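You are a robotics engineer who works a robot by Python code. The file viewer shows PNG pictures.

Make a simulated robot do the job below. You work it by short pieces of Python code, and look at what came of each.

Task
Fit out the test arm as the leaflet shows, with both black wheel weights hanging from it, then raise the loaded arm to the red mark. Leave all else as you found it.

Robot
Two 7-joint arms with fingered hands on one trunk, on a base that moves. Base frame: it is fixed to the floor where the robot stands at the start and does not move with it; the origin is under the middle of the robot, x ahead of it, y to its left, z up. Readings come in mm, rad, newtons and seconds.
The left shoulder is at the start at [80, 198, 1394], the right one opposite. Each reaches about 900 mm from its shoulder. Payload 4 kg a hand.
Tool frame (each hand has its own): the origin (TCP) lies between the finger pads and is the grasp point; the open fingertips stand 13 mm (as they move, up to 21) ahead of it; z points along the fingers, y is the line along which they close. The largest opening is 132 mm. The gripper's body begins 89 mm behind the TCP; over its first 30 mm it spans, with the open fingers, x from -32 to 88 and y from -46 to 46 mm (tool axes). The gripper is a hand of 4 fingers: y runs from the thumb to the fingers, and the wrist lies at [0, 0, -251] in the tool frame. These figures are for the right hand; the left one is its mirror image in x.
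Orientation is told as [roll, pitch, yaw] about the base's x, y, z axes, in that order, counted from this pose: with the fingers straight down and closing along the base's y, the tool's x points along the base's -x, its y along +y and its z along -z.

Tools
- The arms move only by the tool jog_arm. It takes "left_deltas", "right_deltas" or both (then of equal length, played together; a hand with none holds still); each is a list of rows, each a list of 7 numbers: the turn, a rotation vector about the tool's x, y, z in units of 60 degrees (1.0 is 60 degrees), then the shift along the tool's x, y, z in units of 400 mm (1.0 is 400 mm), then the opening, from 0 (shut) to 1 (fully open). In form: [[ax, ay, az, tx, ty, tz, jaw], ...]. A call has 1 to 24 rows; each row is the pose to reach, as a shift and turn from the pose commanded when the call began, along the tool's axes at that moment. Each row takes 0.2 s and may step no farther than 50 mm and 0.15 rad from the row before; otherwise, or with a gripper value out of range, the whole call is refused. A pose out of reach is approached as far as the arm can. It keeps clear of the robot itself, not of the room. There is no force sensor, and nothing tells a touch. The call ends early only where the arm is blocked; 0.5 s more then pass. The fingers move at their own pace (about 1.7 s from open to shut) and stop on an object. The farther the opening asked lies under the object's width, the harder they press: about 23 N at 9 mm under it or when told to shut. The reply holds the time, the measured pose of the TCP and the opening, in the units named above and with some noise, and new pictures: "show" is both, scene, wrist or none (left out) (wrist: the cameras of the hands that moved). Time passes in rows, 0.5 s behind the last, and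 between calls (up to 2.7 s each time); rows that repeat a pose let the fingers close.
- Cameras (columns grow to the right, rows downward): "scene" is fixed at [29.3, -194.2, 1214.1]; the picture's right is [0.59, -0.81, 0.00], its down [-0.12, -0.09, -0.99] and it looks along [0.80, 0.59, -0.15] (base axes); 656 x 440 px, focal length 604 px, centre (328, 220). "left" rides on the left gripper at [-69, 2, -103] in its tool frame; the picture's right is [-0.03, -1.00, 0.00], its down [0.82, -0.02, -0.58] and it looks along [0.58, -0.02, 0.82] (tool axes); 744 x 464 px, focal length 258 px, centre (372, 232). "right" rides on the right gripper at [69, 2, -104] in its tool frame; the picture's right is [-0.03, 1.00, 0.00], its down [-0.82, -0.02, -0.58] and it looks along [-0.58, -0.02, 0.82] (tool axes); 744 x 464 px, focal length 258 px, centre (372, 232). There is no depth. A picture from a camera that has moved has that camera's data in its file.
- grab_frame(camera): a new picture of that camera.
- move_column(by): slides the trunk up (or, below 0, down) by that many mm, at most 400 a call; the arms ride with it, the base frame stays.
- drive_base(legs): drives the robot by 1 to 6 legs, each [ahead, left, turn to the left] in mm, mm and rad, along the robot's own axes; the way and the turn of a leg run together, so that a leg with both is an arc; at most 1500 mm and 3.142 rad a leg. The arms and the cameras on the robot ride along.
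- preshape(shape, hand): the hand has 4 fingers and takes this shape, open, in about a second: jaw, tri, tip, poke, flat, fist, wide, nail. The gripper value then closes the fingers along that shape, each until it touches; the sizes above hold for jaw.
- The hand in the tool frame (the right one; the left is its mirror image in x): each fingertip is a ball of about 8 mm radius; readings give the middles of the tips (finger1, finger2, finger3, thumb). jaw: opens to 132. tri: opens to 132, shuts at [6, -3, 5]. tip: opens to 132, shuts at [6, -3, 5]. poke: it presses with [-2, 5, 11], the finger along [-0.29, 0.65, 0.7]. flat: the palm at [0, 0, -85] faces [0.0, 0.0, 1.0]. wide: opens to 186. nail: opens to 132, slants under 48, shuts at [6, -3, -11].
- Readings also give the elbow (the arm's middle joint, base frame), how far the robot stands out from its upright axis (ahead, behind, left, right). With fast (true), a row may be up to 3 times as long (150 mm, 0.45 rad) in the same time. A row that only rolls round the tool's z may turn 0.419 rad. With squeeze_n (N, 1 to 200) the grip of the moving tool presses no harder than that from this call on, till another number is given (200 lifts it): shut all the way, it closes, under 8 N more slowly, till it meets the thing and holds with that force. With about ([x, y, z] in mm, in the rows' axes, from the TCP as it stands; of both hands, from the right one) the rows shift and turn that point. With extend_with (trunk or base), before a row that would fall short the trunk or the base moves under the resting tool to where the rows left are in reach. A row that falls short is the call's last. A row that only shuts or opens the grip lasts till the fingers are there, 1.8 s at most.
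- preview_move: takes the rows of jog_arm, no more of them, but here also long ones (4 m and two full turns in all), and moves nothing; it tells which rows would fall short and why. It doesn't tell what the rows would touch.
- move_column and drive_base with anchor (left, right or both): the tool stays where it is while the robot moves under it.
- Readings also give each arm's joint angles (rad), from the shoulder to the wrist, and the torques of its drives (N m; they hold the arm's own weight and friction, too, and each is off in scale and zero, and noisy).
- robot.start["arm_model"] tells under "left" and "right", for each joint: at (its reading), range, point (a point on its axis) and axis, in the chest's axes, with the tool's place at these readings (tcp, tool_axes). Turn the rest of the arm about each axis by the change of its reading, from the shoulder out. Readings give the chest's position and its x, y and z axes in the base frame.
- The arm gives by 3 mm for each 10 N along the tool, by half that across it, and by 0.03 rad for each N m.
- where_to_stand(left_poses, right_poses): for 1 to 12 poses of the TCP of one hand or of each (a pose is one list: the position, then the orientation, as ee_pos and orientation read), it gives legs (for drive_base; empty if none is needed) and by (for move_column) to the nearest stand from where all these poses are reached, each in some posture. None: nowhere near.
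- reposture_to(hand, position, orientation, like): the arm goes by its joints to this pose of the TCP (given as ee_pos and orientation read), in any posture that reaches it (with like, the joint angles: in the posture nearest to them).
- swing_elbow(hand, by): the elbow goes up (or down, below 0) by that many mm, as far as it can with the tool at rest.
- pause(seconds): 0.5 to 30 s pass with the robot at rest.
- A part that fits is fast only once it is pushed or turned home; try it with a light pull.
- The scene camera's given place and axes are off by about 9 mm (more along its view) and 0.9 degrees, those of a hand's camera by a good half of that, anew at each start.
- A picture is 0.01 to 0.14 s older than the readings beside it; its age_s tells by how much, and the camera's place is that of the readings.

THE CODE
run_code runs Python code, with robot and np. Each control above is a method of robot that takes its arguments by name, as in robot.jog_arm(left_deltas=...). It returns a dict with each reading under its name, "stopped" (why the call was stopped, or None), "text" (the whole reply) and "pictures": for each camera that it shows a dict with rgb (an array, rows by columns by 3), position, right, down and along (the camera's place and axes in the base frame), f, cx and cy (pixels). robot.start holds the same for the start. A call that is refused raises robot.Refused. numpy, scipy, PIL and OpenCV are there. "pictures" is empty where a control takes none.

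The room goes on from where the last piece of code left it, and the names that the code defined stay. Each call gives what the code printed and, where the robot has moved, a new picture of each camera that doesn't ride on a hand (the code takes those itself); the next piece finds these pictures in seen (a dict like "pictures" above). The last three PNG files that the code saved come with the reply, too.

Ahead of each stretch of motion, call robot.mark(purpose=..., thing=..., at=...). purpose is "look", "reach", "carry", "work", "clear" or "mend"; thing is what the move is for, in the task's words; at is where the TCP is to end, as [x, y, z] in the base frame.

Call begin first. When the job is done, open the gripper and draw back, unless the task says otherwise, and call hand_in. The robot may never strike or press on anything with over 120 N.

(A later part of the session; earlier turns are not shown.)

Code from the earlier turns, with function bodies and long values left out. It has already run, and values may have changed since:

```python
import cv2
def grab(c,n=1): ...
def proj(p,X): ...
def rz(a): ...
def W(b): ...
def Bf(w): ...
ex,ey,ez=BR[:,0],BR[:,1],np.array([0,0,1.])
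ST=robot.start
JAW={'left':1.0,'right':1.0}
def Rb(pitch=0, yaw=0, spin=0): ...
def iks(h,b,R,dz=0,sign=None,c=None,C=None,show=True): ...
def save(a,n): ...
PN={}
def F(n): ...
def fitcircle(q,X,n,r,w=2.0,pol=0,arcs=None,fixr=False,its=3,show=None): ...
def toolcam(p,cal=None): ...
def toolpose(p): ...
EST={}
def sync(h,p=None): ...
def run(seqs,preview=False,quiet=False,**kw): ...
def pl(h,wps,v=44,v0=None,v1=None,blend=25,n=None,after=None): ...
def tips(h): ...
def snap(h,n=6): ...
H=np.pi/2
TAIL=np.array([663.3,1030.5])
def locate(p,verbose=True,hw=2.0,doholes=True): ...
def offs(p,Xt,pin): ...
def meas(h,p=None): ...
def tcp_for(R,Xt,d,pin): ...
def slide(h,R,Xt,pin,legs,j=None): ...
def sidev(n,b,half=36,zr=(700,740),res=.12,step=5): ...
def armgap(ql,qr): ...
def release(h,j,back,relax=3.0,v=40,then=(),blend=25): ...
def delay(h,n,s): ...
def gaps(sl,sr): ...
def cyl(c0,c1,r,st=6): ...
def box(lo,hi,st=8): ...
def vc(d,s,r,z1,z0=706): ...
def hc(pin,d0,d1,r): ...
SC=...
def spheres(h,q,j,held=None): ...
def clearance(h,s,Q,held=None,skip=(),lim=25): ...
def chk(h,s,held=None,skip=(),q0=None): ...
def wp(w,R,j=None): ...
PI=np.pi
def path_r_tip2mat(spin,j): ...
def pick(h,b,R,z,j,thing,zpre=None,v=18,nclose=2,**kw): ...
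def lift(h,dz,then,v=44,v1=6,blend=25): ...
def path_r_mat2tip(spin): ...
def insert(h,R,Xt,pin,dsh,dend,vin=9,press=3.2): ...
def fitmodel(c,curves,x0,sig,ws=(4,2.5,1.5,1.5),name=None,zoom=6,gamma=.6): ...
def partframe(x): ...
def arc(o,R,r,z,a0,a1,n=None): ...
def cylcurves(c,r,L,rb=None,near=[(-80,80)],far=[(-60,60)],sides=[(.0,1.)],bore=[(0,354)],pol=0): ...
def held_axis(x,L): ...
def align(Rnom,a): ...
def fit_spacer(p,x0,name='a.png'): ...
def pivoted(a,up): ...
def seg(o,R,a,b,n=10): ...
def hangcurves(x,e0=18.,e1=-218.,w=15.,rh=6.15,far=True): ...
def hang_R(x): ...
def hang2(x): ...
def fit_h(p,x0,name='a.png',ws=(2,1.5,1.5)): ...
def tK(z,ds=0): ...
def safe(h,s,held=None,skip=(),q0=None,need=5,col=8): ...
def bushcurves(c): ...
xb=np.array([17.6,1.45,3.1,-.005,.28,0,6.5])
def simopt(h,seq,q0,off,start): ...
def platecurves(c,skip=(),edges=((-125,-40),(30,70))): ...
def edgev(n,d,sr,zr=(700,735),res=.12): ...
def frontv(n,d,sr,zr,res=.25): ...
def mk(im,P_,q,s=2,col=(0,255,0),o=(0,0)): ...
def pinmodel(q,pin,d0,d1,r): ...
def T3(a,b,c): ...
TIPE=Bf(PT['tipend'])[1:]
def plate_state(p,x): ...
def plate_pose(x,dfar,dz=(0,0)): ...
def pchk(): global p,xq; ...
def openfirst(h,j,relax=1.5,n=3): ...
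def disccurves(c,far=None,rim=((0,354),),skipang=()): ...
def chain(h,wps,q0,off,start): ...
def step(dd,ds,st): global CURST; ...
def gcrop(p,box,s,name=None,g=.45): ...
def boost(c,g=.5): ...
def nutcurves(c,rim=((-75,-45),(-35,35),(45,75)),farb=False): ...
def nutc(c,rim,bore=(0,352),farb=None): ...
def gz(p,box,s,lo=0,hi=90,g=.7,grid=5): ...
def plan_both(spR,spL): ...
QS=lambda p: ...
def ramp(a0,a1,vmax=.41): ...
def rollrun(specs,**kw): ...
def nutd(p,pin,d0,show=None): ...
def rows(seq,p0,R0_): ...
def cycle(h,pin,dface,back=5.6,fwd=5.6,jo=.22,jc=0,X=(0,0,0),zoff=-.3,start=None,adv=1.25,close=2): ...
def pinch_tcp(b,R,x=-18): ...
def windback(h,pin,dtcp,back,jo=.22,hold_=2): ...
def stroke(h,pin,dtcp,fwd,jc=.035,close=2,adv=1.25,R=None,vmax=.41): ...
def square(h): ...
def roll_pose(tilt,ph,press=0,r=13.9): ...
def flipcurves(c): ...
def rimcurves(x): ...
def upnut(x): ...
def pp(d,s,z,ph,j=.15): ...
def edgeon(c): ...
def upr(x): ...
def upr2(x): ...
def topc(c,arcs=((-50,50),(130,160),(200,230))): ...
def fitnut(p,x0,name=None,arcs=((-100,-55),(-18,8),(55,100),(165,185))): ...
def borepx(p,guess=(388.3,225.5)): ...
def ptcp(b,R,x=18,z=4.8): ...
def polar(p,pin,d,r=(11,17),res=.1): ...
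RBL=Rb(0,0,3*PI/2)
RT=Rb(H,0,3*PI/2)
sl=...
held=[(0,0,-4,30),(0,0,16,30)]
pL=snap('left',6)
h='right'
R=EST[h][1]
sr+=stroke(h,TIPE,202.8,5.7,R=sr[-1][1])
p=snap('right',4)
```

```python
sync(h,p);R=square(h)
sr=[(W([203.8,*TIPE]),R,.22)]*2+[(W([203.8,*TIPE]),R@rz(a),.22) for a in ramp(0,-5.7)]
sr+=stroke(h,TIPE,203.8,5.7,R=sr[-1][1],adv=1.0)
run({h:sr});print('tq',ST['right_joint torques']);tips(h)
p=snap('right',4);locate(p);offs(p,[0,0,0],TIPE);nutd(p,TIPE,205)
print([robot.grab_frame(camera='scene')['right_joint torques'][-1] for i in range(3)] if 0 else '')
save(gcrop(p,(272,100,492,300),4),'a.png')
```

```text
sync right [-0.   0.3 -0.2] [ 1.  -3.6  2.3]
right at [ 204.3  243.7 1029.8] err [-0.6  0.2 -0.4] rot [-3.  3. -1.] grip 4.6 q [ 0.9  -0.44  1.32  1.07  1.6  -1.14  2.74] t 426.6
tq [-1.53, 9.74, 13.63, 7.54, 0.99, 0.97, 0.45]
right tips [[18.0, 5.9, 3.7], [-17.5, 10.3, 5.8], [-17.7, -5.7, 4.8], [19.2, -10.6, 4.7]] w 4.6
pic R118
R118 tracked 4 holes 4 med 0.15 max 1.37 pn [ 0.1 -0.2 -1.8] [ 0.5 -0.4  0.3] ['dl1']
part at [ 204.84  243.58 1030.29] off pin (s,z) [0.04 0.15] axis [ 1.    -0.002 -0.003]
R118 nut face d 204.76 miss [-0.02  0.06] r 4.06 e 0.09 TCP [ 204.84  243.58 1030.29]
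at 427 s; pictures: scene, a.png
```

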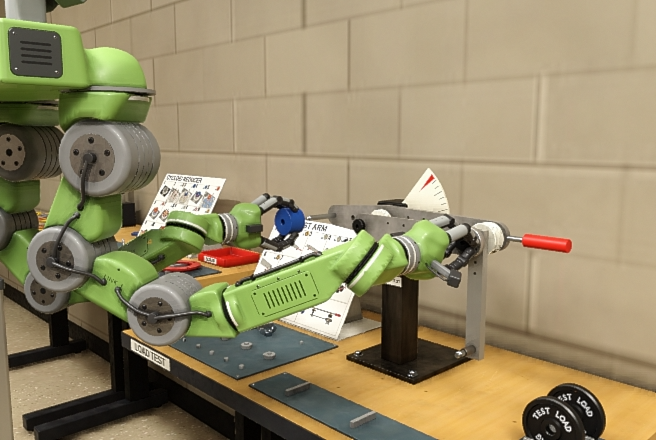

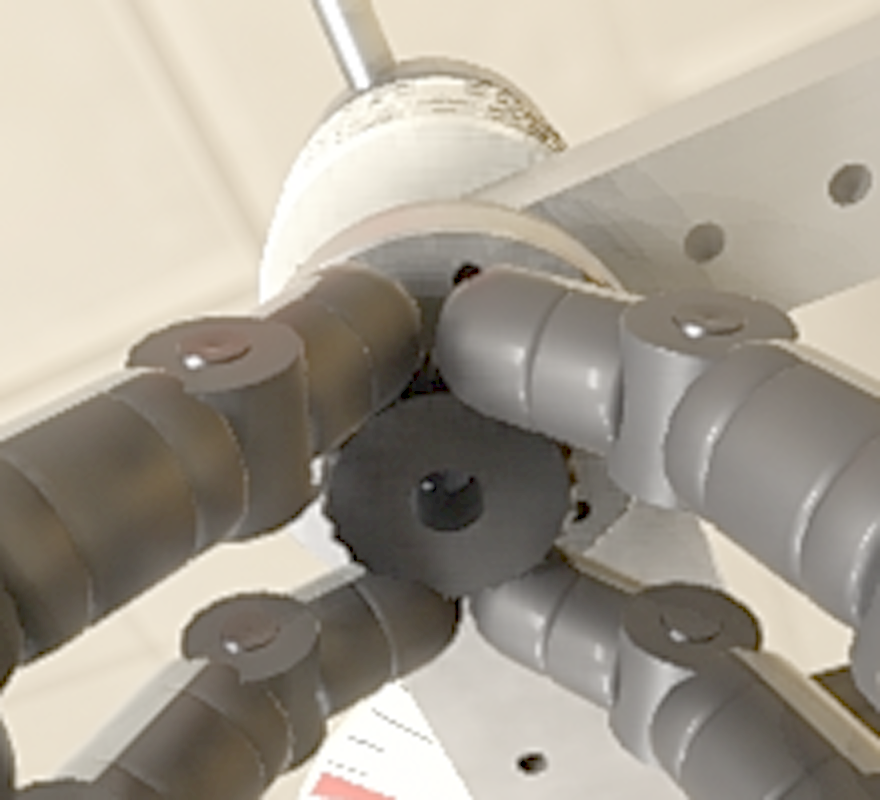

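```python
sync(h,p);R=square(h)
sr=[(W([204.6,*TIPE]),R,.2)]*2+[(W([204.8,*TIPE]),R@rz(a),.2) for a in ramp(0,-1.3)]
sr+=stroke(h,TIPE,204.6,1.4,jc=0,close=3,R=sr[-1][1],adv=0,vmax=.2)
run({h:sr});print('tq',ST['right_joint torques']);tips(h)
p=snap('right',4);locate(p);offs(p,[0,0,0],TIPE);nutd(p,TIPE,205)
save(gcrop(p,(272,100,492,300),4),'a.png')
```

```text
sync right [-0.1  0.   0.1] [-3.7  3.2 -1.8]
right at [ 207.4  243.7 1028.9] err [ 2.6  0.1 -1.2] rot [-18.   3.   4.] grip 0.1 q [ 0.9  -0.44  1.33  1.05  1.61 -1.14  2.8 ] t 431.8
tq [1.44, 10.75, 15.16, 8.91, 1.85, 2.01, 0.79]
right tips [[17.7, -0.9, 2.3], [-17.9, 5.4, 3.8], [-17.5, 0.2, 2.6], [19.5, -5.3, 3.4]] w 0.1
pic R119
R119 tracked 14 holes 3 med 0.17 max 0.69 pn [-0.7  1.1 -0.6] [-0.2 -0.  -0.2] []
part at [ 207.59  244.18 1028.57] off pin (s,z) [ 0.64 -1.57] axis [ 1.     0.004 -0.004]
R119 nut face d 204.99 miss [-0.08  0.17] r 4.29 e 0.09 TCP [ 207.59  244.18 1028.57]
at 432 s; pictures: scene, a.png
```

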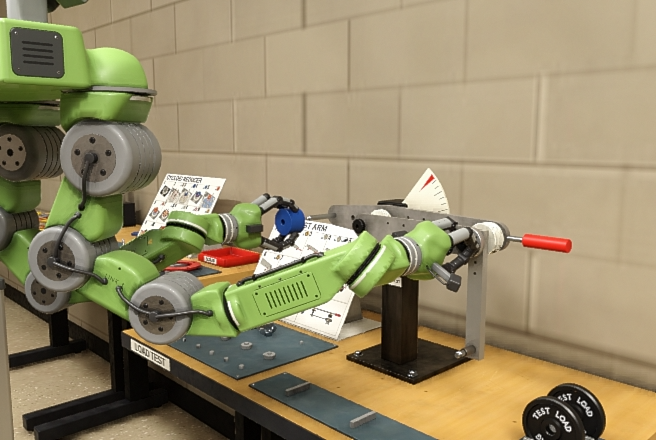

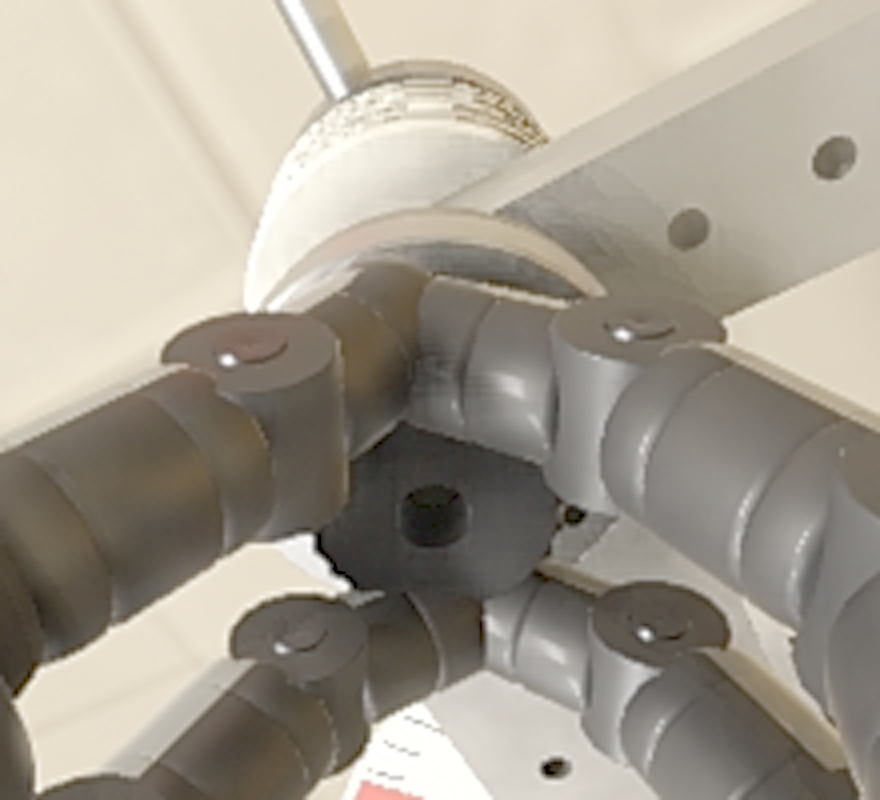

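```python
c=toolcam(L116)
xb=fitmodel(c,cylcurves(c,28.8,40,rb=6.65,near=[(-65,65),(115,245)],far=[(-45,45)],sides=[]),[0,0,-14,0,0],[3,3,3,.05,.05],name='a.png')
def cyl2(x):
    return cylcurves(c,x[5],x[6],rb=x[7],near=[(-65,65),(115,245)],far=[(-45,45)],sides=[])(x[:5])
xb2=fitmodel(c,cyl2,[*xb,28.8,40,6.65],[3,3,3,.05,.05,.3,.5,.5])
```

```text
Traceback (most recent call last):
  File "code203", line 2, in <module>
    xb=fitmodel(c,cylcurves(c,28.8,40,rb=6.65,near=[(-65,65),(115,245)],far=[(-45,45)],sides=[]),[0,0,-14,0,0],[3,3,3,.05,.05],name='a.png')
  File "code67", line 16, in fitmodel
    s_=least_squares(f,x,x_scale=sig);x=s_.x
  File "code67", line 15, in f
    u=np.vstack([proj(c,P_) for P_,_ in curves(y)]);r=((u-E)*Nn).sum(1)*wt/.5;return np.r_[np.sign(r)*np.sqrt(np.log1p(r*r)),(y-x0)/sig]
                                                        ~^~
ValueError: operands could not be broadcast together with shapes (115,2) (116,2)
at 432 s; pictures: none, as the robot has not moved
```

```python
NE=[(-63.3,64),(117,244.3)];FA=[(-44.3,45)]
def cyl1(c): return cylcurves(c,28.8,40,rb=6.65,near=NE,far=FA,sides=[],bore=[(0,353.3)])
xb=fitmodel(c,cyl1(c),[0,0,-14,0,0],[3,3,3,.05,.05],name='a.png')
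def cyl2(x):
    return cylcurves(c,x[5],x[6],rb=x[7],near=NE,far=FA,sides=[],bore=[(0,353.3)])(x[:5])
xb2=fitmodel(c,cyl2,[*xb,28.8,40,6.65],[3,3,3,.05,.05,.3,.5,.5])
```

```text
fit [ -0.206   0.977 -13.934  -0.005  -0.002] sd [0.087 0.042 0.119 0.003 0.002] med 0.25 n 114
fit [ -0.179   0.967 -13.912  -0.006  -0.002  28.815  39.967   6.655] sd [0.574 0.053 0.728 0.004 0.004 0.265 0.449 0.073] med 0.26 n 114
at 432 s; pictures: a.png
```

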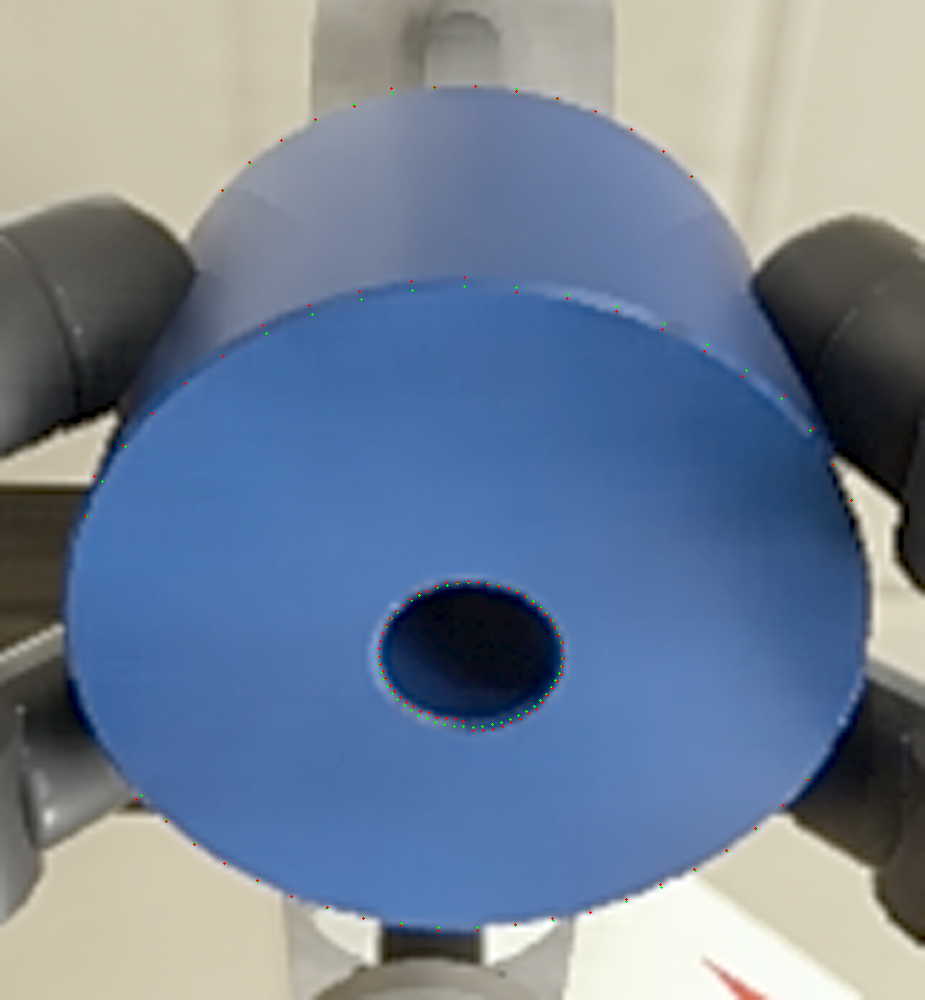

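```python
q=F('L116');im=gcrop(q,(332,90,412,170),10)
for d,r in [(303.2,6),(285,6),(270,6)]:
    for t in np.linspace(0,2*PI,24):
        u=proj(q,W([d,TAIL[0]+r*np.cos(t),TAIL[1]+r*np.sin(t)]));cv2.circle(im,tuple(((u-[332,90]+.5)*10).astype(int).tolist()),1,(255,0,0),-1)
save(im,'a.png')
def whole(n): return gcrop(globals()[n],(0,0,744,464),1,g=.7)
save(np.vstack([np.hstack([whole('R68'),whole('R79')]),np.hstack([whole('R107'),whole('R108')])]),'b.png')
save(gcrop(grab('scene',6) if 0 else seen['scene'],(500,370,656,440),8,g=.7),'c.png')
for n in ['R68','R79','R107','R108']: print(n,Bf(F(n)['position']).round(),n in PN)
```

```text
R68 [  60.  138. 1094.] True
R79 [114. 204. 855.] True
R107 [157. 230. 842.] True
R108 [155. 231. 815.] False
at 432 s; pictures: a.png, b.png, c.png
```

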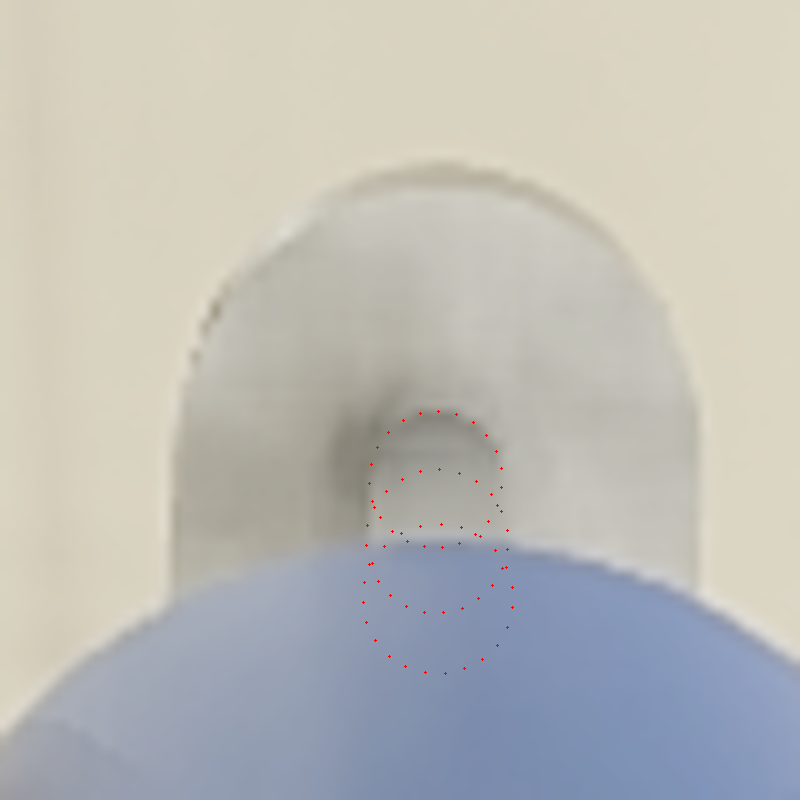

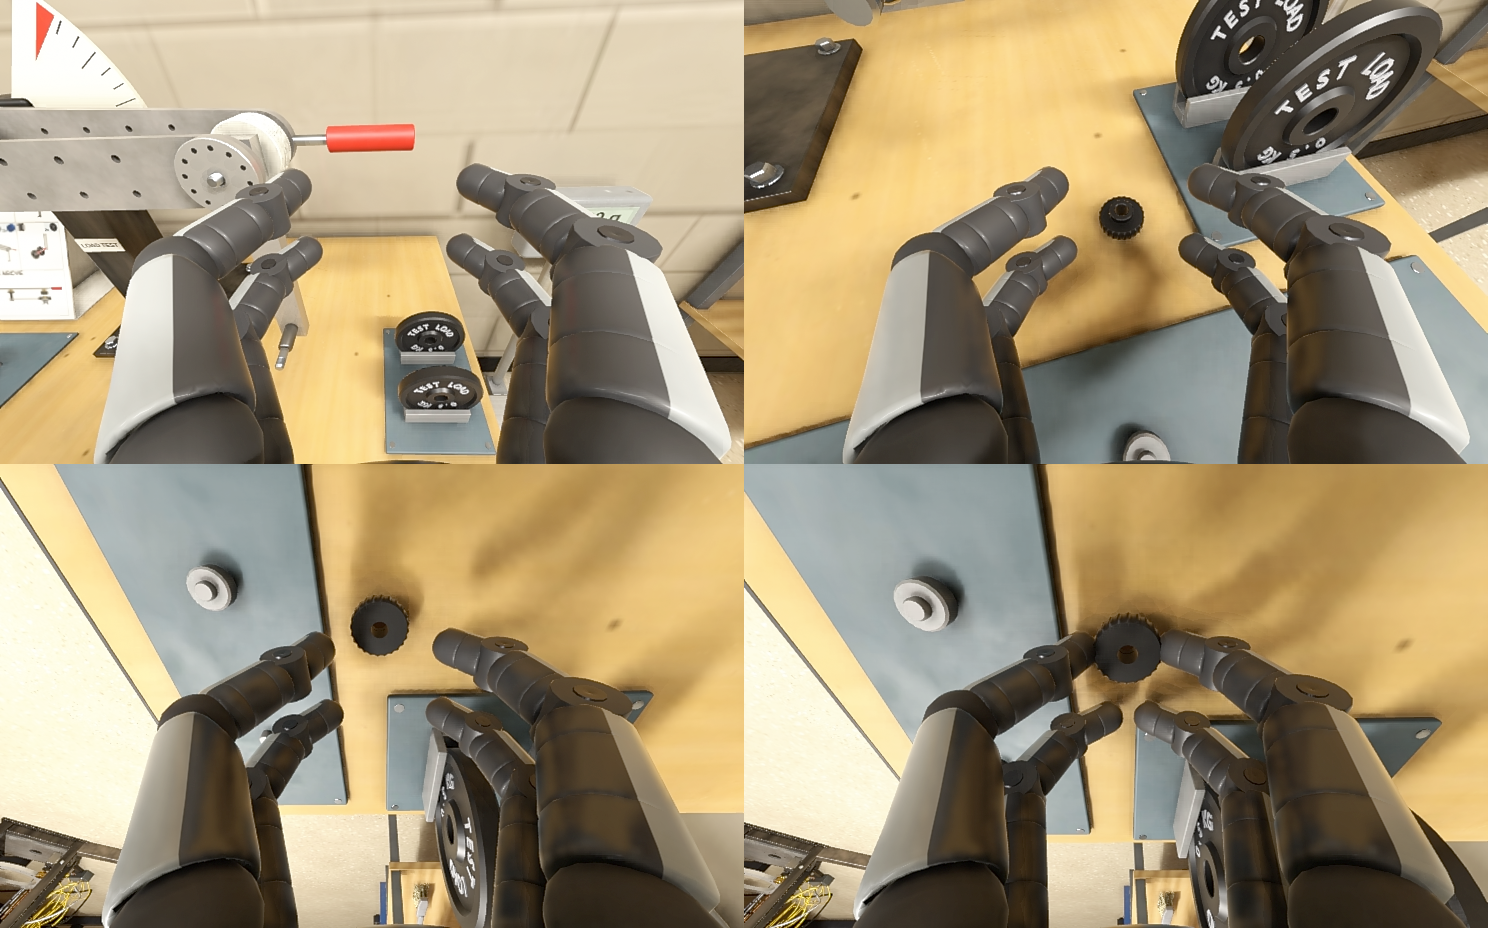

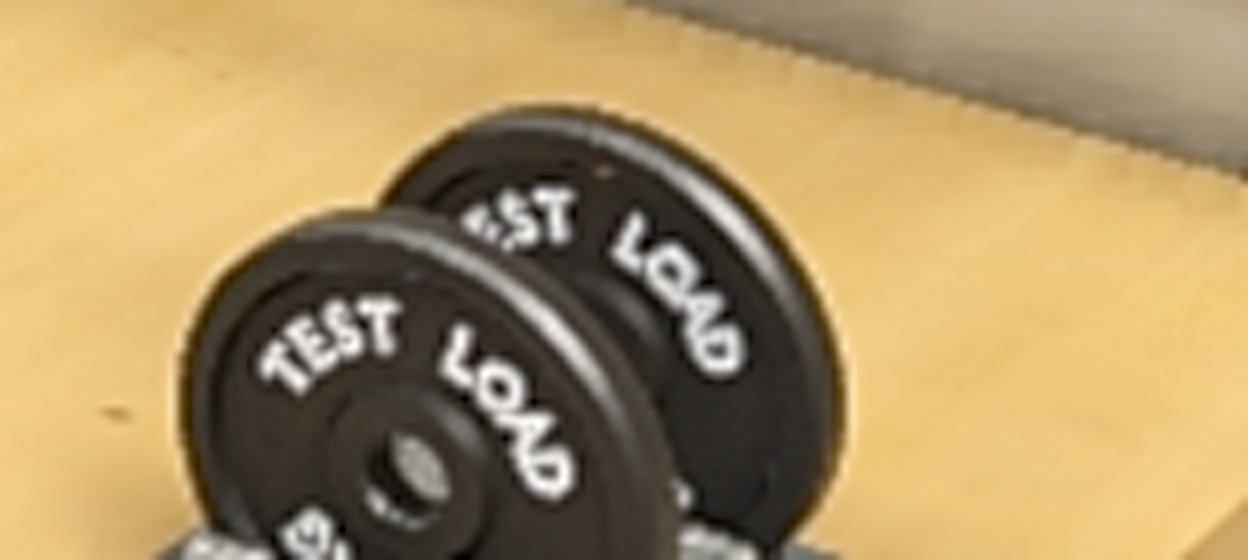

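```python
for dz in (0,-100,-150,-200,-250,-300):
    print(dz)
    iks('right',[213,68,762],Rb(H,0,PI),dz);iks('right',[293,68,762],Rb(H,0,PI),dz);iks('right',[240,243,830],Rb(H,0,PI),dz);iks('right',[170,243,830],Rb(H,0,PI),dz)
```

```text
0
right [213, 68, 762] none
right [293, 68, 762] none
right [240, 243, 830] n 7 f 1.20..1.56 [ 0.83 -0.1   0.64  0.96  1.9  -0.99  0.17  1.5   0.93]
right [170, 243, 830] n 8 f 1.20..1.62 [ 0.97 -0.21  0.54  1.23  1.9  -1.16  0.3   1.56  0.89]
-100
right [213, 68, 762] n 6 f 1.20..1.44 [ 1.09  0.56  0.29  0.53  2.03 -1.31  0.15  1.38  0.49]
right [293, 68, 762] none
right [240, 243, 830] n 9 f 1.44..1.92 [ 0.83 -0.04  0.49  1.41  1.6  -1.03  0.65  1.86  0.95]
right [170, 243, 830] n 7 f 1.56..1.92 [ 0.98 -0.25  0.65  1.46  1.72 -1.2   0.67  1.86  0.89]
-150
right [213, 68, 762] n 5 f 1.38..1.62 [ 1.09  0.47  0.41  0.68  1.94 -1.3   0.35  1.56  0.65]
right [293, 68, 762] n 4 f 1.26..1.44 [ 0.96  0.81  0.08  0.55  1.97 -1.16  0.16  1.44  0.51]
right [240, 243, 830] n 8 f 1.62..2.04 [ 0.83 -0.08  0.66  1.41  1.52 -1.07  0.81  1.98  1.  ]
right [170, 243, 830] n 8 f 1.68..2.10 [ 0.98 -0.17  0.56  1.64  1.63 -1.25  0.89  2.04  0.89]
-200
right [213, 68, 762] n 5 f 1.50..1.74 [ 1.09  0.47  0.37  0.9   1.85 -1.31  0.55  1.74  0.78]
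right [293, 68, 762] n 4 f 1.44..1.62 [ 0.96  0.71  0.23  0.68  1.85 -1.15  0.37  1.62  0.65]
right [240, 243, 830] n 8 f 1.80..2.22 [ 0.83  0.04  0.52  1.59  1.43 -1.16  1.04  2.16  0.97]
right [170, 243, 830] n 9 f 1.86..2.28 [ 0.98 -0.19  0.73  1.62  1.59 -1.29  1.03  2.16  0.89]
-250
right [213, 68, 762] n 7 f 1.56..1.92 [ 1.09  0.45  0.49  0.92  1.8  -1.33  0.69  1.86  0.78]
right [293, 68, 762] n 5 f 1.56..1.80 [ 0.96  0.65  0.41  0.68  1.78 -1.16  0.52  1.74  0.65]
right [240, 243, 830] n 7 f 1.98..2.34 [ 0.83  0.06  0.65  1.57  1.39 -1.23  1.19  2.28  0.99]
right [170, 243, 830] n 7 f 2.04..2.40 [ 0.98 -0.05  0.64  1.75  1.54 -1.38  1.25  2.34  0.82]
-300
right [213, 68, 762] n 7 f 1.68..2.04 [ 1.09  0.47  0.55  0.96  1.76 -1.35  0.83  1.98  0.78]
right [293, 68, 762] n 6 f 1.62..1.92 [ 0.96  0.66  0.48  0.72  1.71 -1.18  0.67  1.86  0.69]
right [240, 243, 830] n 9 f 2.10..2.52 [ 0.83  0.11  0.73  1.55  1.36 -1.3   1.33  2.4   0.93]
right [170, 243, 830] n 8 f 2.16..2.58 [ 0.98 -0.02  0.78  1.7   1.52 -1.44  1.39  2.46  0.86]
at 432 s; pictures: none, as the robot has not moved
```

```python
pL=snap('left',6);locate(pL)
o,Rp=partframe(xb);axB=Rp[:,2];XB=o+40*axB;print(XB,axB)
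offs(pL,XB,TAIL);sync('left',pL)
RL=align(RT,axB)
sl=slide('left',RL,XB,TAIL,[(186,8,4,4)]);sl=[(EST['left'][0],EST['left'][1],0)]*3+sl
RW=Rb(H,0,PI)
sr=openfirst('right',.36,relax=0,n=4);R=EST['right'][1]
sr=pl('right',[(W([180,*TIPE]),R,.36)],v=12,v0=5,v1=12,after=sr)
sr=pl('right',[(W([150,200,1015]),R@rz(-.5),.5),(W([120,68,962]),RW,.95)],v=30,v0=14,v1=5,after=sr)
print(len(sl),len(sr));chk('right',sr);gaps(sl,sr)
```

```text
pic L120
L120 tracked 20 holes 0 med 0.12 max 0.44 pn [ 0.1 -0.  -1.4] [ 0.1 -1.  -0.4] []
[-0.271  1.196 26.065] [-0.002  0.005  1.   ]
part at [ 189.69  663.75 1028.79] off pin (s,z) [ 0.58 -1.37] axis [ 1.    -0.002 -0.006]
sync left [ 0.6  0.4 -0. ] [-4.3  5.9 -2.3]
8 32
right check: column 16.0 end q [ 1.26  0.24  0.65  0.89  1.96 -1.52  0.65] margins [0.61 0.64 0.29 0.85 0.91 1.34 0.17] miss 0.0 min|q6| 1.14
  near: {'tipPin': (22, 'finger', 0), 'fplate': (10, 'finger', 0), 'discOn': (4, 'finger', 0)} of 32
left check: column 102.0 end q [-0.91 -0.42  1.05  1.45 -0.9  -1.19 -1.84] margins [0.9  0.68 0.59 1.07 1.96 1.6  1.16] miss 0.0 min|q6| 1.19
right check: column 16.0 end q [ 1.26  0.24  0.65  0.89  1.96 -1.52  0.65] margins [0.61 0.64 0.29 0.85 0.91 1.34 0.17] miss 0.0 min|q6| 1.14
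gaps [226, 226, 226, 228, 232, 236, 239, 240, 239, 238, 237, 236, 235, 234, 234, 234, 234, 235, 236, 236, 237, 238, 240, 241, 243, 245, 247, 248, 250, 251, 252, 252]
at 432 s; pictures: none, as the robot has not moved
```

```python
robot.mark(purpose='clear',thing='let go of the tip nut, withdraw toward the wheel weights; blue counterweight approaches the tail pin',at=W([120,68,962]).tolist())
run({'left':sl,'right':sr})
pL=snap('left',6);locate(pL);offs(pL,XB,TAIL)
pR=snap('right',8);locate(pR)
save(gcrop(pR,(0,0,744,464),2,g=.7),'a.png')
```

```text
left at [ 185.4  662.2 1031.4] err [-0.6 -0.7  0.2] rot [ 5. -3. -1.] grip 40.6 q [-0.92 -0.43  1.05  1.45 -0.91 -1.2  -1.84] t 439.8
right at [121.5  67.9 961.9] err [ 1.5 -0.1 -0.1] rot [ 3. -3.  4.] grip 125.3 q [ 1.26  0.25  0.64  0.88  1.96 -1.53  0.65] t 439.8
pic L121
L121 tracked 18 holes 0 med 0.14 max 0.51 pn [-0.5  0.9  0.5] [ 0.2  0.1 -0.3] []
part at [ 211.38  663.17 1031.01] off pin (s,z) [-0.    0.85] axis [ 1.    -0.002  0.009]
pic R122
R122 tracked 6 holes 1 med 0.07 max 0.27 pn [-0.8  0.2  0.7] [-0.5  0.1  0.3] []
at 440 s; pictures: scene, a.png
```

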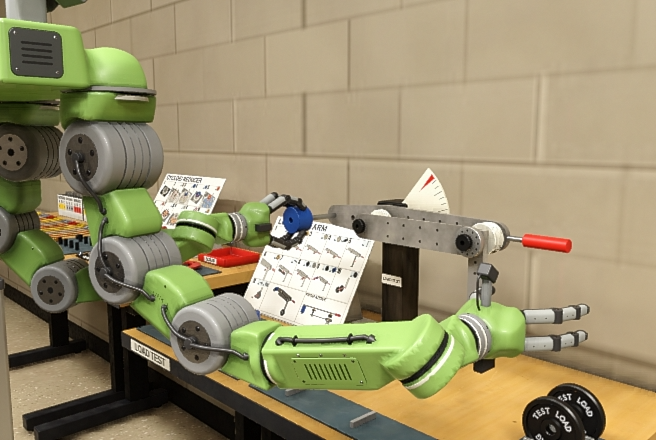

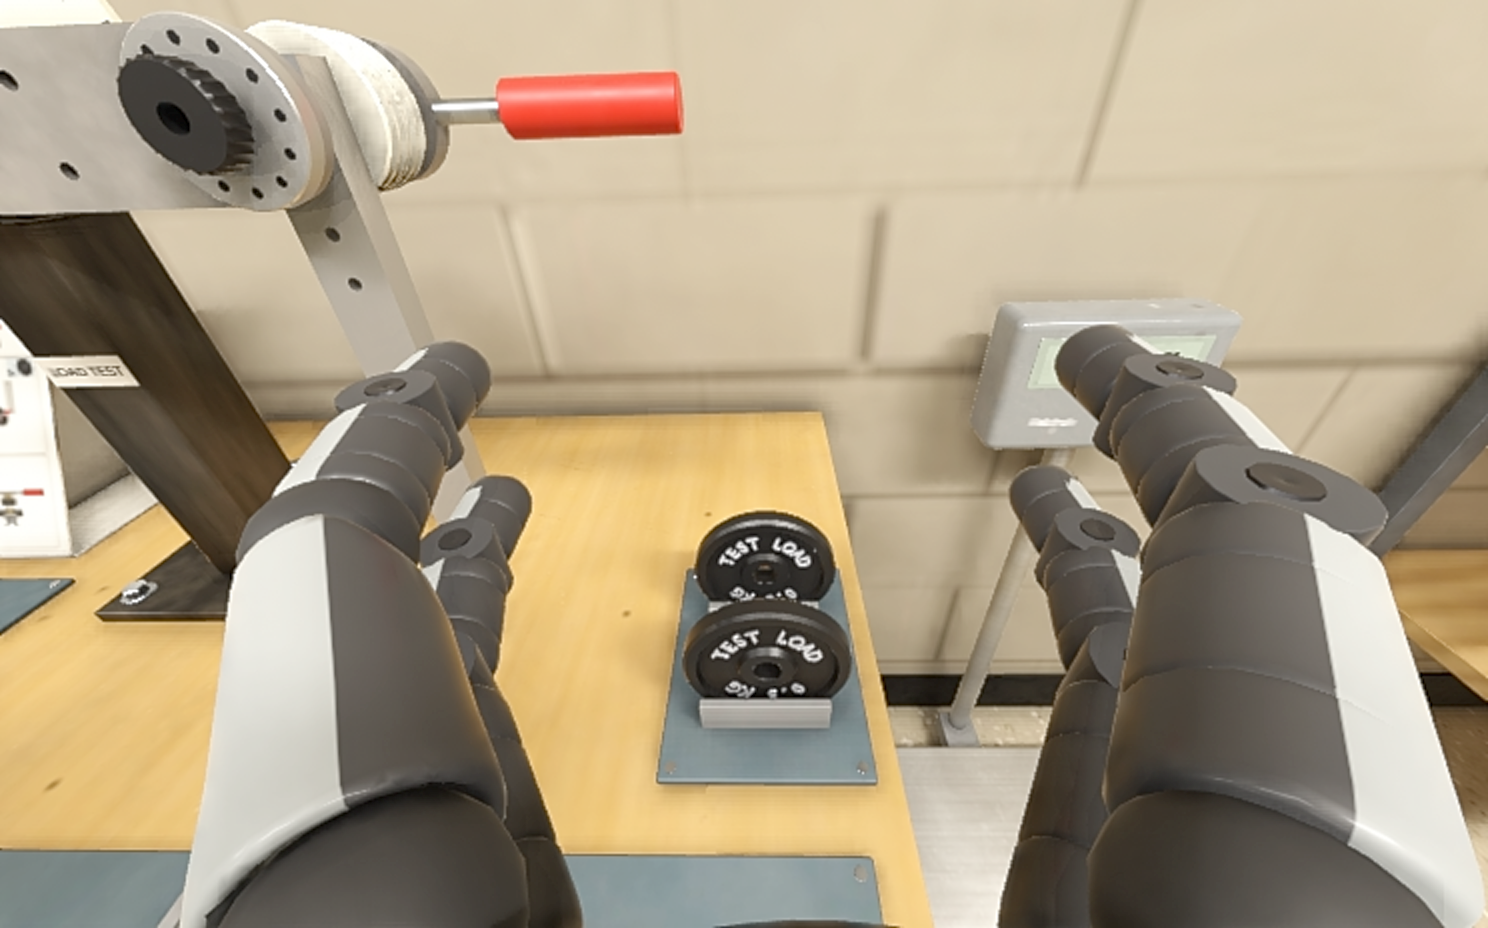

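```python
h='left'
sync(h,pL)
robot.mark(purpose='carry',thing='first blue counterweight onto the tail pin',at=tcp_for(RL,XB,277.1,TAIL).tolist())
sq=slide(h,RL,XB,TAIL,[(280,16,8,6)]);chk(h,sq,skip=('tailPin',))
ok=insert(h,RL,XB,TAIL,196.9,277.1,press=2.5)
print(ok)
pL=snap('left',6);locate(pL);offs(pL,XB,TAIL)
c=toolcam(pL);xb_=fitmodel(c,cyl1(c),xb,[3,3,3,.05,.05],name='a.png')
t,R=toolpose(pL);print('near face',Bf(t+R@xb_[:3]).round(2))
```

```text
sync left [-0.7 -0.   0.8] [ 5.  -3.3 -0.1]
left check: column 97.0 end q [-0.72 -0.18  1.    1.21 -0.86 -0.98 -1.93] margins [0.97 0.74 0.61 1.13 1.96 1.69 1.07] miss 0.0 min|q6| 0.98
  near: {'arm': (10, 'finger', 7)} of 8
left at [ 203.8  663.  1031.2] err [-0.1  0.1  0. ] rot [-6. -2.  2.] grip 40.6 q [-0.88 -0.38  1.04  1.4  -0.9  -1.16 -1.85] t 442.2
left at [ 278.5  662.5 1031.6] err [-1.1 -0.5  0.4] rot [-6. -0. -1.] grip 40.9 q [-0.73 -0.19  1.    1.22 -0.87 -0.99 -1.92] t 444.7
left tips [[-17.9, 28.8, 4.5], [18.8, 27.3, 4.0], [18.0, -26.1, 4.9], [-17.9, -27.2, 4.9]] w 40.9
True
pic L123
L123 tracked 13 holes 0 med 0.19 max 0.50 pn [0.2 0.3 0.5] [0.4 0.1 0.1] []
part at [ 305.01  663.05 1031.16] off pin (s,z) [-0.12  1.  ] axis [ 1.    -0.003  0.005]
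fit [ -0.608   1.178 -14.19   -0.008   0.006] sd [0.082 0.057 0.127 0.004 0.002] med 0.29 n 110
near face [ 264.75  663.5  1030.97]
at 445 s; pictures: scene, a.png
```

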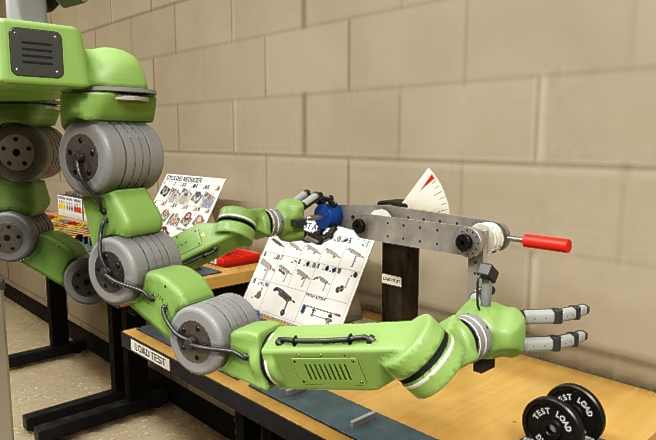

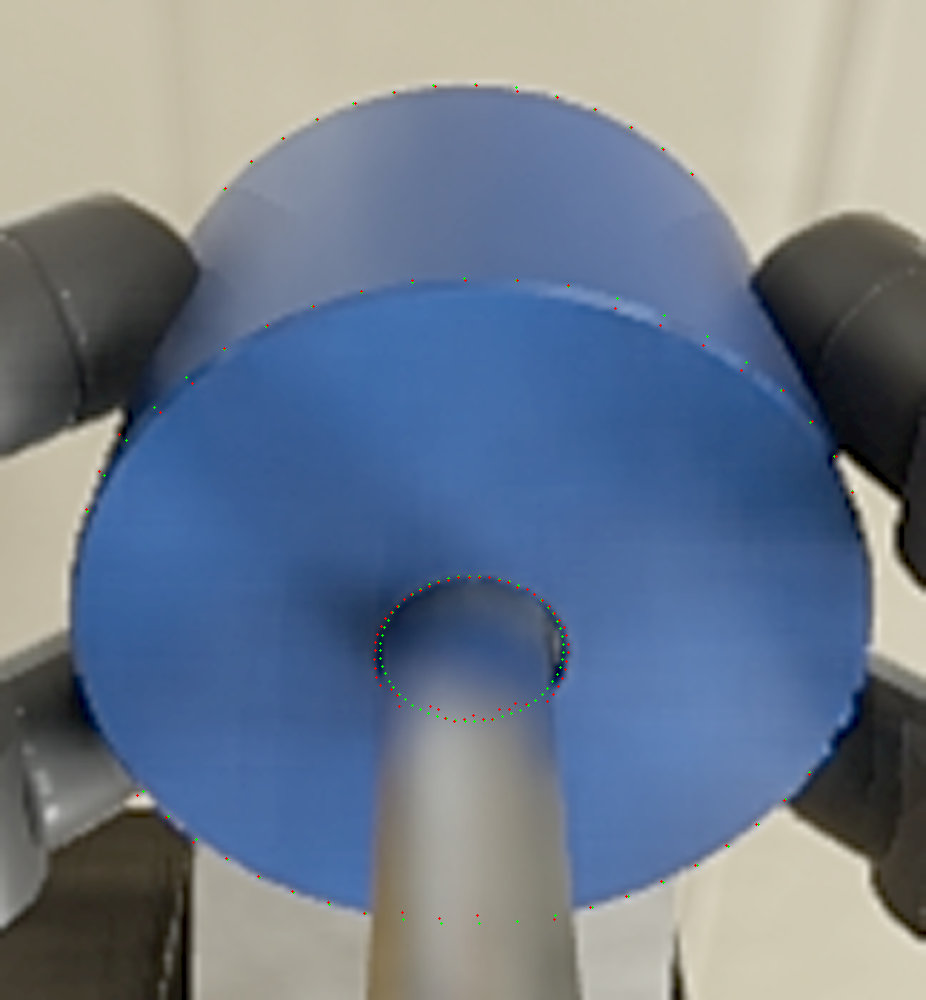

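```python
robot.mark(purpose='work',thing='press the blue counterweight home',at=tcp_for(RL,XB,281.8,TAIL).tolist())
run({h:slide(h,RL,XB,TAIL,[(281.8,2,2,2)])});tips(h)
pL=snap('left',6);locate(pL);offs(pL,XB,TAIL)
c=toolcam(pL);xb_=fitmodel(c,cyl1(c),xb,[3,3,3,.05,.05])
t,R=toolpose(pL);print('near face',Bf(t+R@xb_[:3]).round(2))
```

```text
left at [ 278.8  662.5 1031.7] err [-3.  -0.4  0.4] rot [-6. -0. -0.] grip 41.4 q [-0.73 -0.18  1.    1.21 -0.87 -0.99 -1.92] t 445.6
left tips [[-18.7, 29.3, 3.7], [18.8, 27.3, 4.0], [18.7, -25.7, 3.5], [-17.9, -27.2, 4.9]] w 41.4
pic L124
L124 tracked 13 holes 0 med 0.16 max 0.67 pn [0.2 0.3 0.5] [0.4 0.1 0.1] []
part at [ 305.26  663.03 1031.19] off pin (s,z) [-0.14  1.03] axis [ 1.    -0.002  0.005]
fit [ -0.619   1.235 -14.364  -0.008   0.008] sd [0.081 0.059 0.128 0.004 0.002] med 0.37 n 114
near face [ 264.84  663.46 1030.94]
at 446 s; pictures: scene
```

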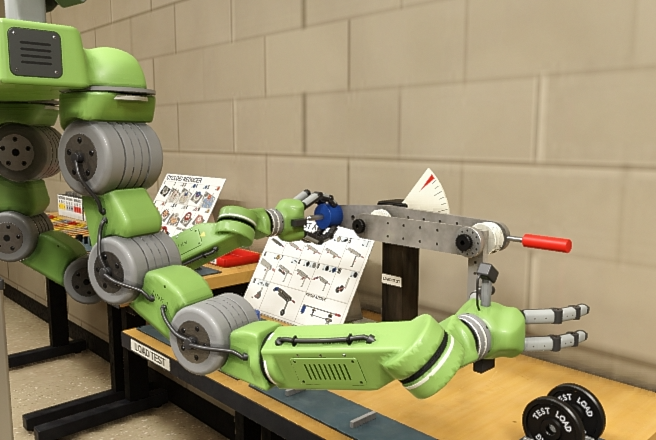

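```python
robot.mark(purpose='clear',thing='first blue counterweight',at=W([190,*TAIL]).tolist())
run({h:openfirst(h,.6,relax=3,n=3)})
pL=snap('left',6);locate(pL)
save(gcrop(pL,(172,30,572,400),2.5,g=.7),'a.png')
```

```text
left at [ 279.4  663.4 1031.2] err [ 0.6  0.5 -0. ] rot [-6. -2. -0.] grip 79.1 q [-0.73 -0.18  1.    1.21 -0.87 -0.99 -1.92] t 447.3
pic L125
L125 tracked 12 holes 0 med 0.19 max 2.36 pn [-0.7 -0.7  0.5] [ 0.5 -0.6  0.4] ['hbig1']
at 447 s; pictures: scene, a.png
```

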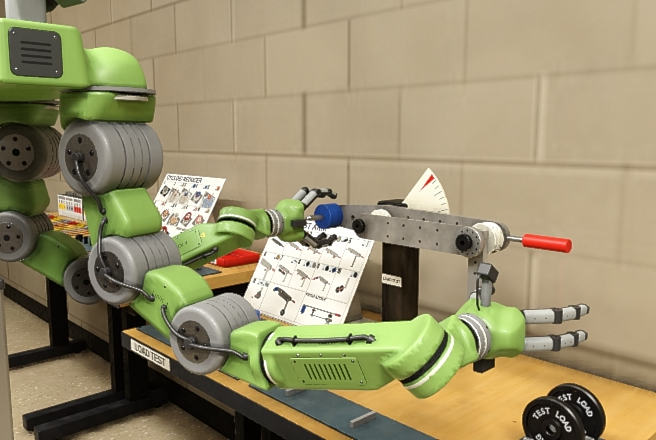

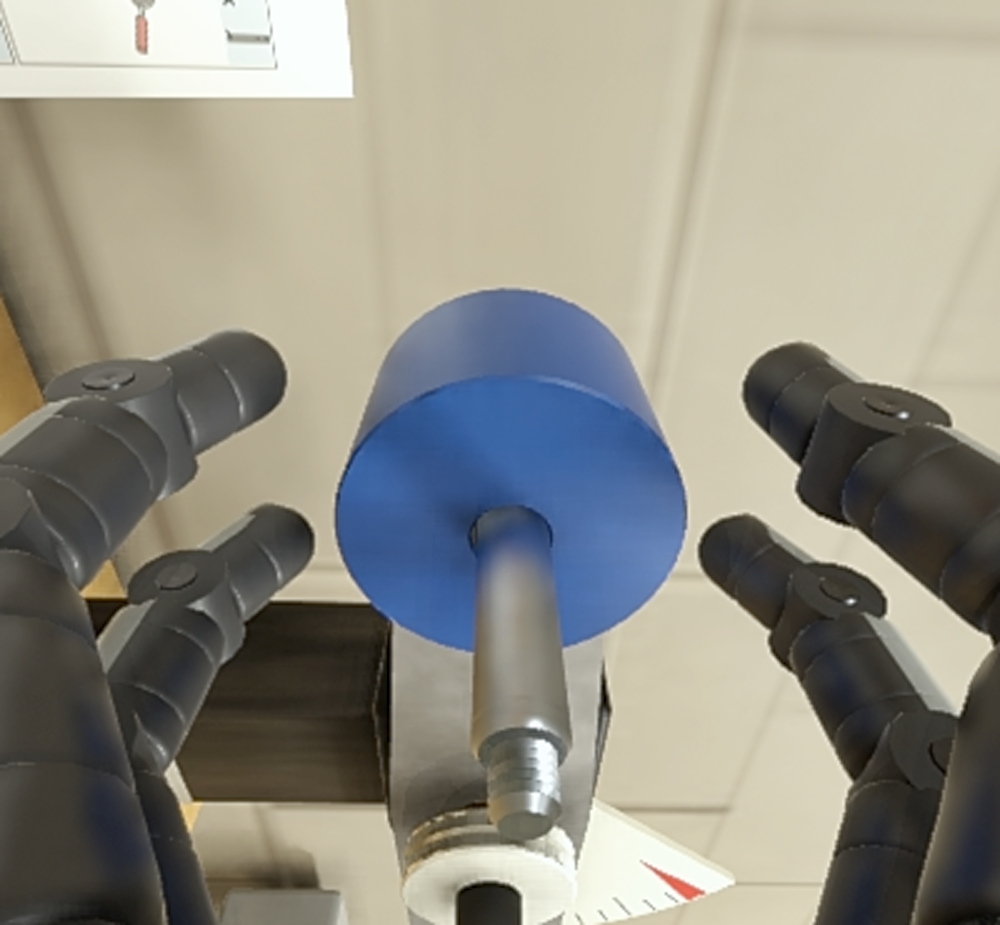

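```python
SC['blueOn']=hc(*TAIL,29,264,304) if 0 else SC.get('blueOn',None)
```

```text
at 447 s; pictures: none, as the robot has not moved
```

```python
SC['blueOn']=hc(TAIL,264,304,29)
sync(h,pL)
B1=[257.3,944.6]
s=pl(h,[(W([195,*TAIL]),RT,.6)],v=26,v0=8,v1=26)
s=pl(h,[(W([165,675,1010]),Rb(1.45,0,3*PI/2),.6),wp([60,800,1030],Rb(.85,0,3*PI/2),.6),wp([230,935,1040],Rb(.1,0,3*PI/2),.6),(W([*B1,772]),RBL,.6)],v=40,v0=26,v1=6,after=s)
Q=safe(h,s,skip=());print(len(s),gaps(s,[(EST['right'][0],EST['right'][1],JAW['right'])]))
robot.mark(purpose='reach',thing='second blue counterweight',at=W([*B1,732]).tolist())
run({h:s})
pL=snap('left',6);locate(pL)
q=F(pL['name']);sh=[]
X,r,e=fitcircle(q,W([*B1,746]),ez,28.8,w=3,show=sh);print(Bf(X).round(2),r,e)
X2,r2,e2=fitcircle(q,W([*B1,746]),ez,6.6,w=2.5,show=sh);print(Bf(X2).round(2),r2,e2)
save(gcrop(pL,(122,60,622,400),2.2,g=.7),'a.png')
```

```text
sync left [0.6 0.5 0.1] [-6.6 -2.3 -0.5]
left check: column 47.0 end q [ 0.03  0.31  1.03  0.36  0.72 -2.11 -2.43] margins [0.96 0.58 0.35 0.33 1.97 0.75 0.57] miss 0.0 min|q6| 0.99
  near: {'tailPin': (21, 'finger', 7), 'arm': (22, 'finger', 0), 'blueOn': (13, 'finger', 0), 'blue1': (22, 'finger', 20)} of 21
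left check: column 47.0 end q [ 0.03  0.31  1.03  0.36  0.72 -2.11 -2.43] margins [0.96 0.58 0.35 0.33 1.97 0.75 0.57] miss 0.0 min|q6| 0.99
right check: column 116.0 end q [ 1.25  0.24  0.64  0.89  1.95 -1.52  0.65] margins [0.62 1.39 1.02 0.85 0.91 1.35 2.35] miss 0.0 min|q6| 1.52
gaps [316, 306, 293, 279, 262, 253, 264, 294, 325, 355, 381, 395, 395, 395, 395, 395, 395, 395, 395, 395, 395]
21 253
left at [255.7 945.9 771.8] err [-1.6  1.3 -0.2] rot [-0. -2.  0.] grip 79.2 q [ 0.03  0.27  1.07  0.38  0.73 -2.12 -2.42] t 451.9
pic L126
L126 tracked 4 holes 0 med 0.16 max 0.25 pn [-1.6 -0.2 -0.3] [-0.2 -1.2  0.7] []
[257.7  945.05 746.  ] 28.744302634564647 0.21559885489076985
[257.62 945.17 746.  ] 6.565291808902966 0.12402354926537612
at 452 s; pictures: scene, a.png
```

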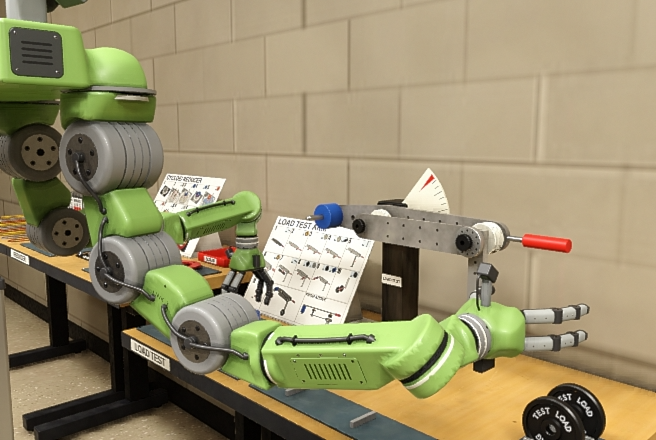

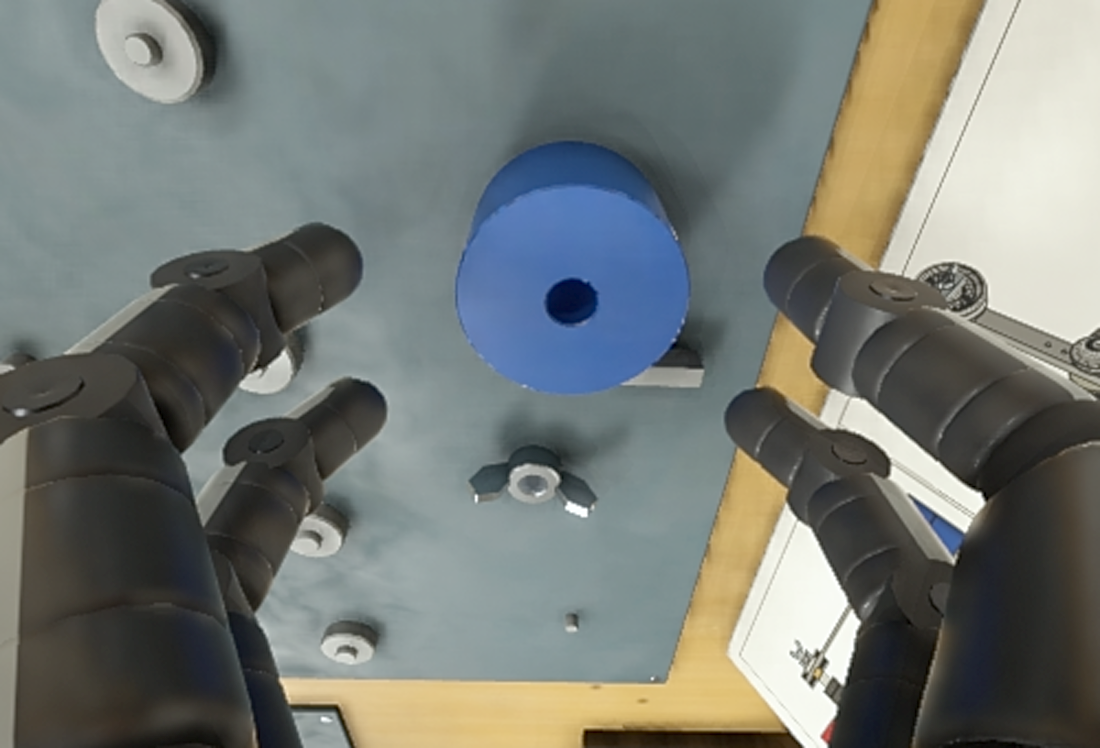

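```python
sync(h,pL)
pick(h,[257.7,945.1],RBL,732,.52,'second blue counterweight',zpre=750)
print(ST['left_grip_width'])
assert 36<ST['left_grip_width']<46
s=lift('left',30,[wp([215,925,1045],Rb(.15,0,3*PI/2),0),wp([30,790,1035],Rb(1.0,0,3*PI/2),0),(W([160,672,1022]),Rb(1.5,0,3*PI/2),0),(W([181,*TAIL]),RT,0)],v=34,v1=4)
del SC['blue1']
Q=chk(h,s,held=[(0,0,-4,20),(20,0,18,10),(-20,0,18,10),(0,20,18,10),(0,-20,18,10)]);print([Bf(x[0]).round(0).tolist() for x in s[-6:]])
```

```text
sync left [-1.9  0.7  0.9] [-1.5 -2.5  1.4]
left at [258.3 945.4 730.6] err [ 0.6  0.3 -1.4] rot [ 8.  4. -1.] grip 40.8 q [ 0.02  0.31  0.93  0.39  0.66 -2.   -2.49] t 455.3
left tips [[-18.0, 28.2, 4.3], [17.8, 27.6, 4.8], [19.0, -28.4, 5.2], [-19.0, -26.3, 4.9]] w 40.8
40.8
left check: column 43.0 end q [-0.92 -0.44  1.07  1.45 -0.9  -1.21 -1.84] margins [0.93 0.55 0.31 0.34 1.96 0.78 0.51] miss 0.0 min|q6| 1.21
  near: {'bench': (1, 'held', 0), 'tailPin': (11, 'held', 22)} of 23
[[196.0, 725.0, 967.0], [182.0, 705.0, 988.0], [169.0, 685.0, 1009.0], [168.0, 670.0, 1023.0], [178.0, 665.0, 1029.0], [181.0, 663.0, 1030.0]]
at 455 s; pictures: scene
```

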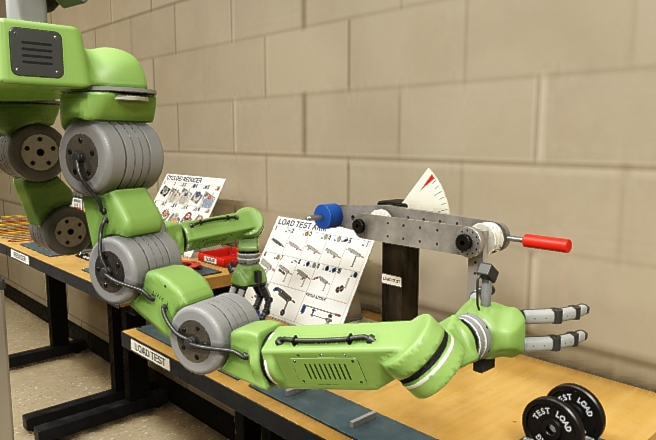

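```python
robot.mark(purpose='carry',thing='second blue counterweight onto the tail pin',at=W([239,*TAIL]).tolist())
run({h:s});tips(h)
pL=snap('left',6);locate(pL)
c=toolcam(pL);xb=fitmodel(c,cyl1(c),[0,1,-15,0,0],[3,3,3,.05,.05],name='a.png')
o,Rp=partframe(xb);axB=Rp[:,2];XB=o+40*axB;print(XB,axB);offs(pL,XB,TAIL)
```

```text
left at [ 183.1  661.6 1028.8] err [ 2.1 -1.6 -1.4] rot [2. 8. 2.] grip 40.7 q [-0.93 -0.44  1.08  1.43 -0.9  -1.22 -1.83] t 460.4
left tips [[-17.7, 28.8, 5.6], [18.2, 30.7, 5.3], [18.1, -26.5, 4.3], [-19.7, -26.4, 3.7]] w 40.7
pic L127
L127 tracked 20 holes 1 med 0.16 max 0.79 pn [-0.6 -0.3 -0.3] [ 0.2  0.1 -0. ] []
fit [  0.954   1.75  -14.365   0.     -0.004] sd [0.084 0.042 0.116 0.004 0.002] med 0.25 n 114
[ 0.808  1.733 25.634] [-0.004 -0.     1.   ]
part at [ 208.23  660.53 1027.16] off pin (s,z) [-2.64 -3.01] axis [ 1.     0.002 -0.007]
at 460 s; pictures: scene, a.png
```

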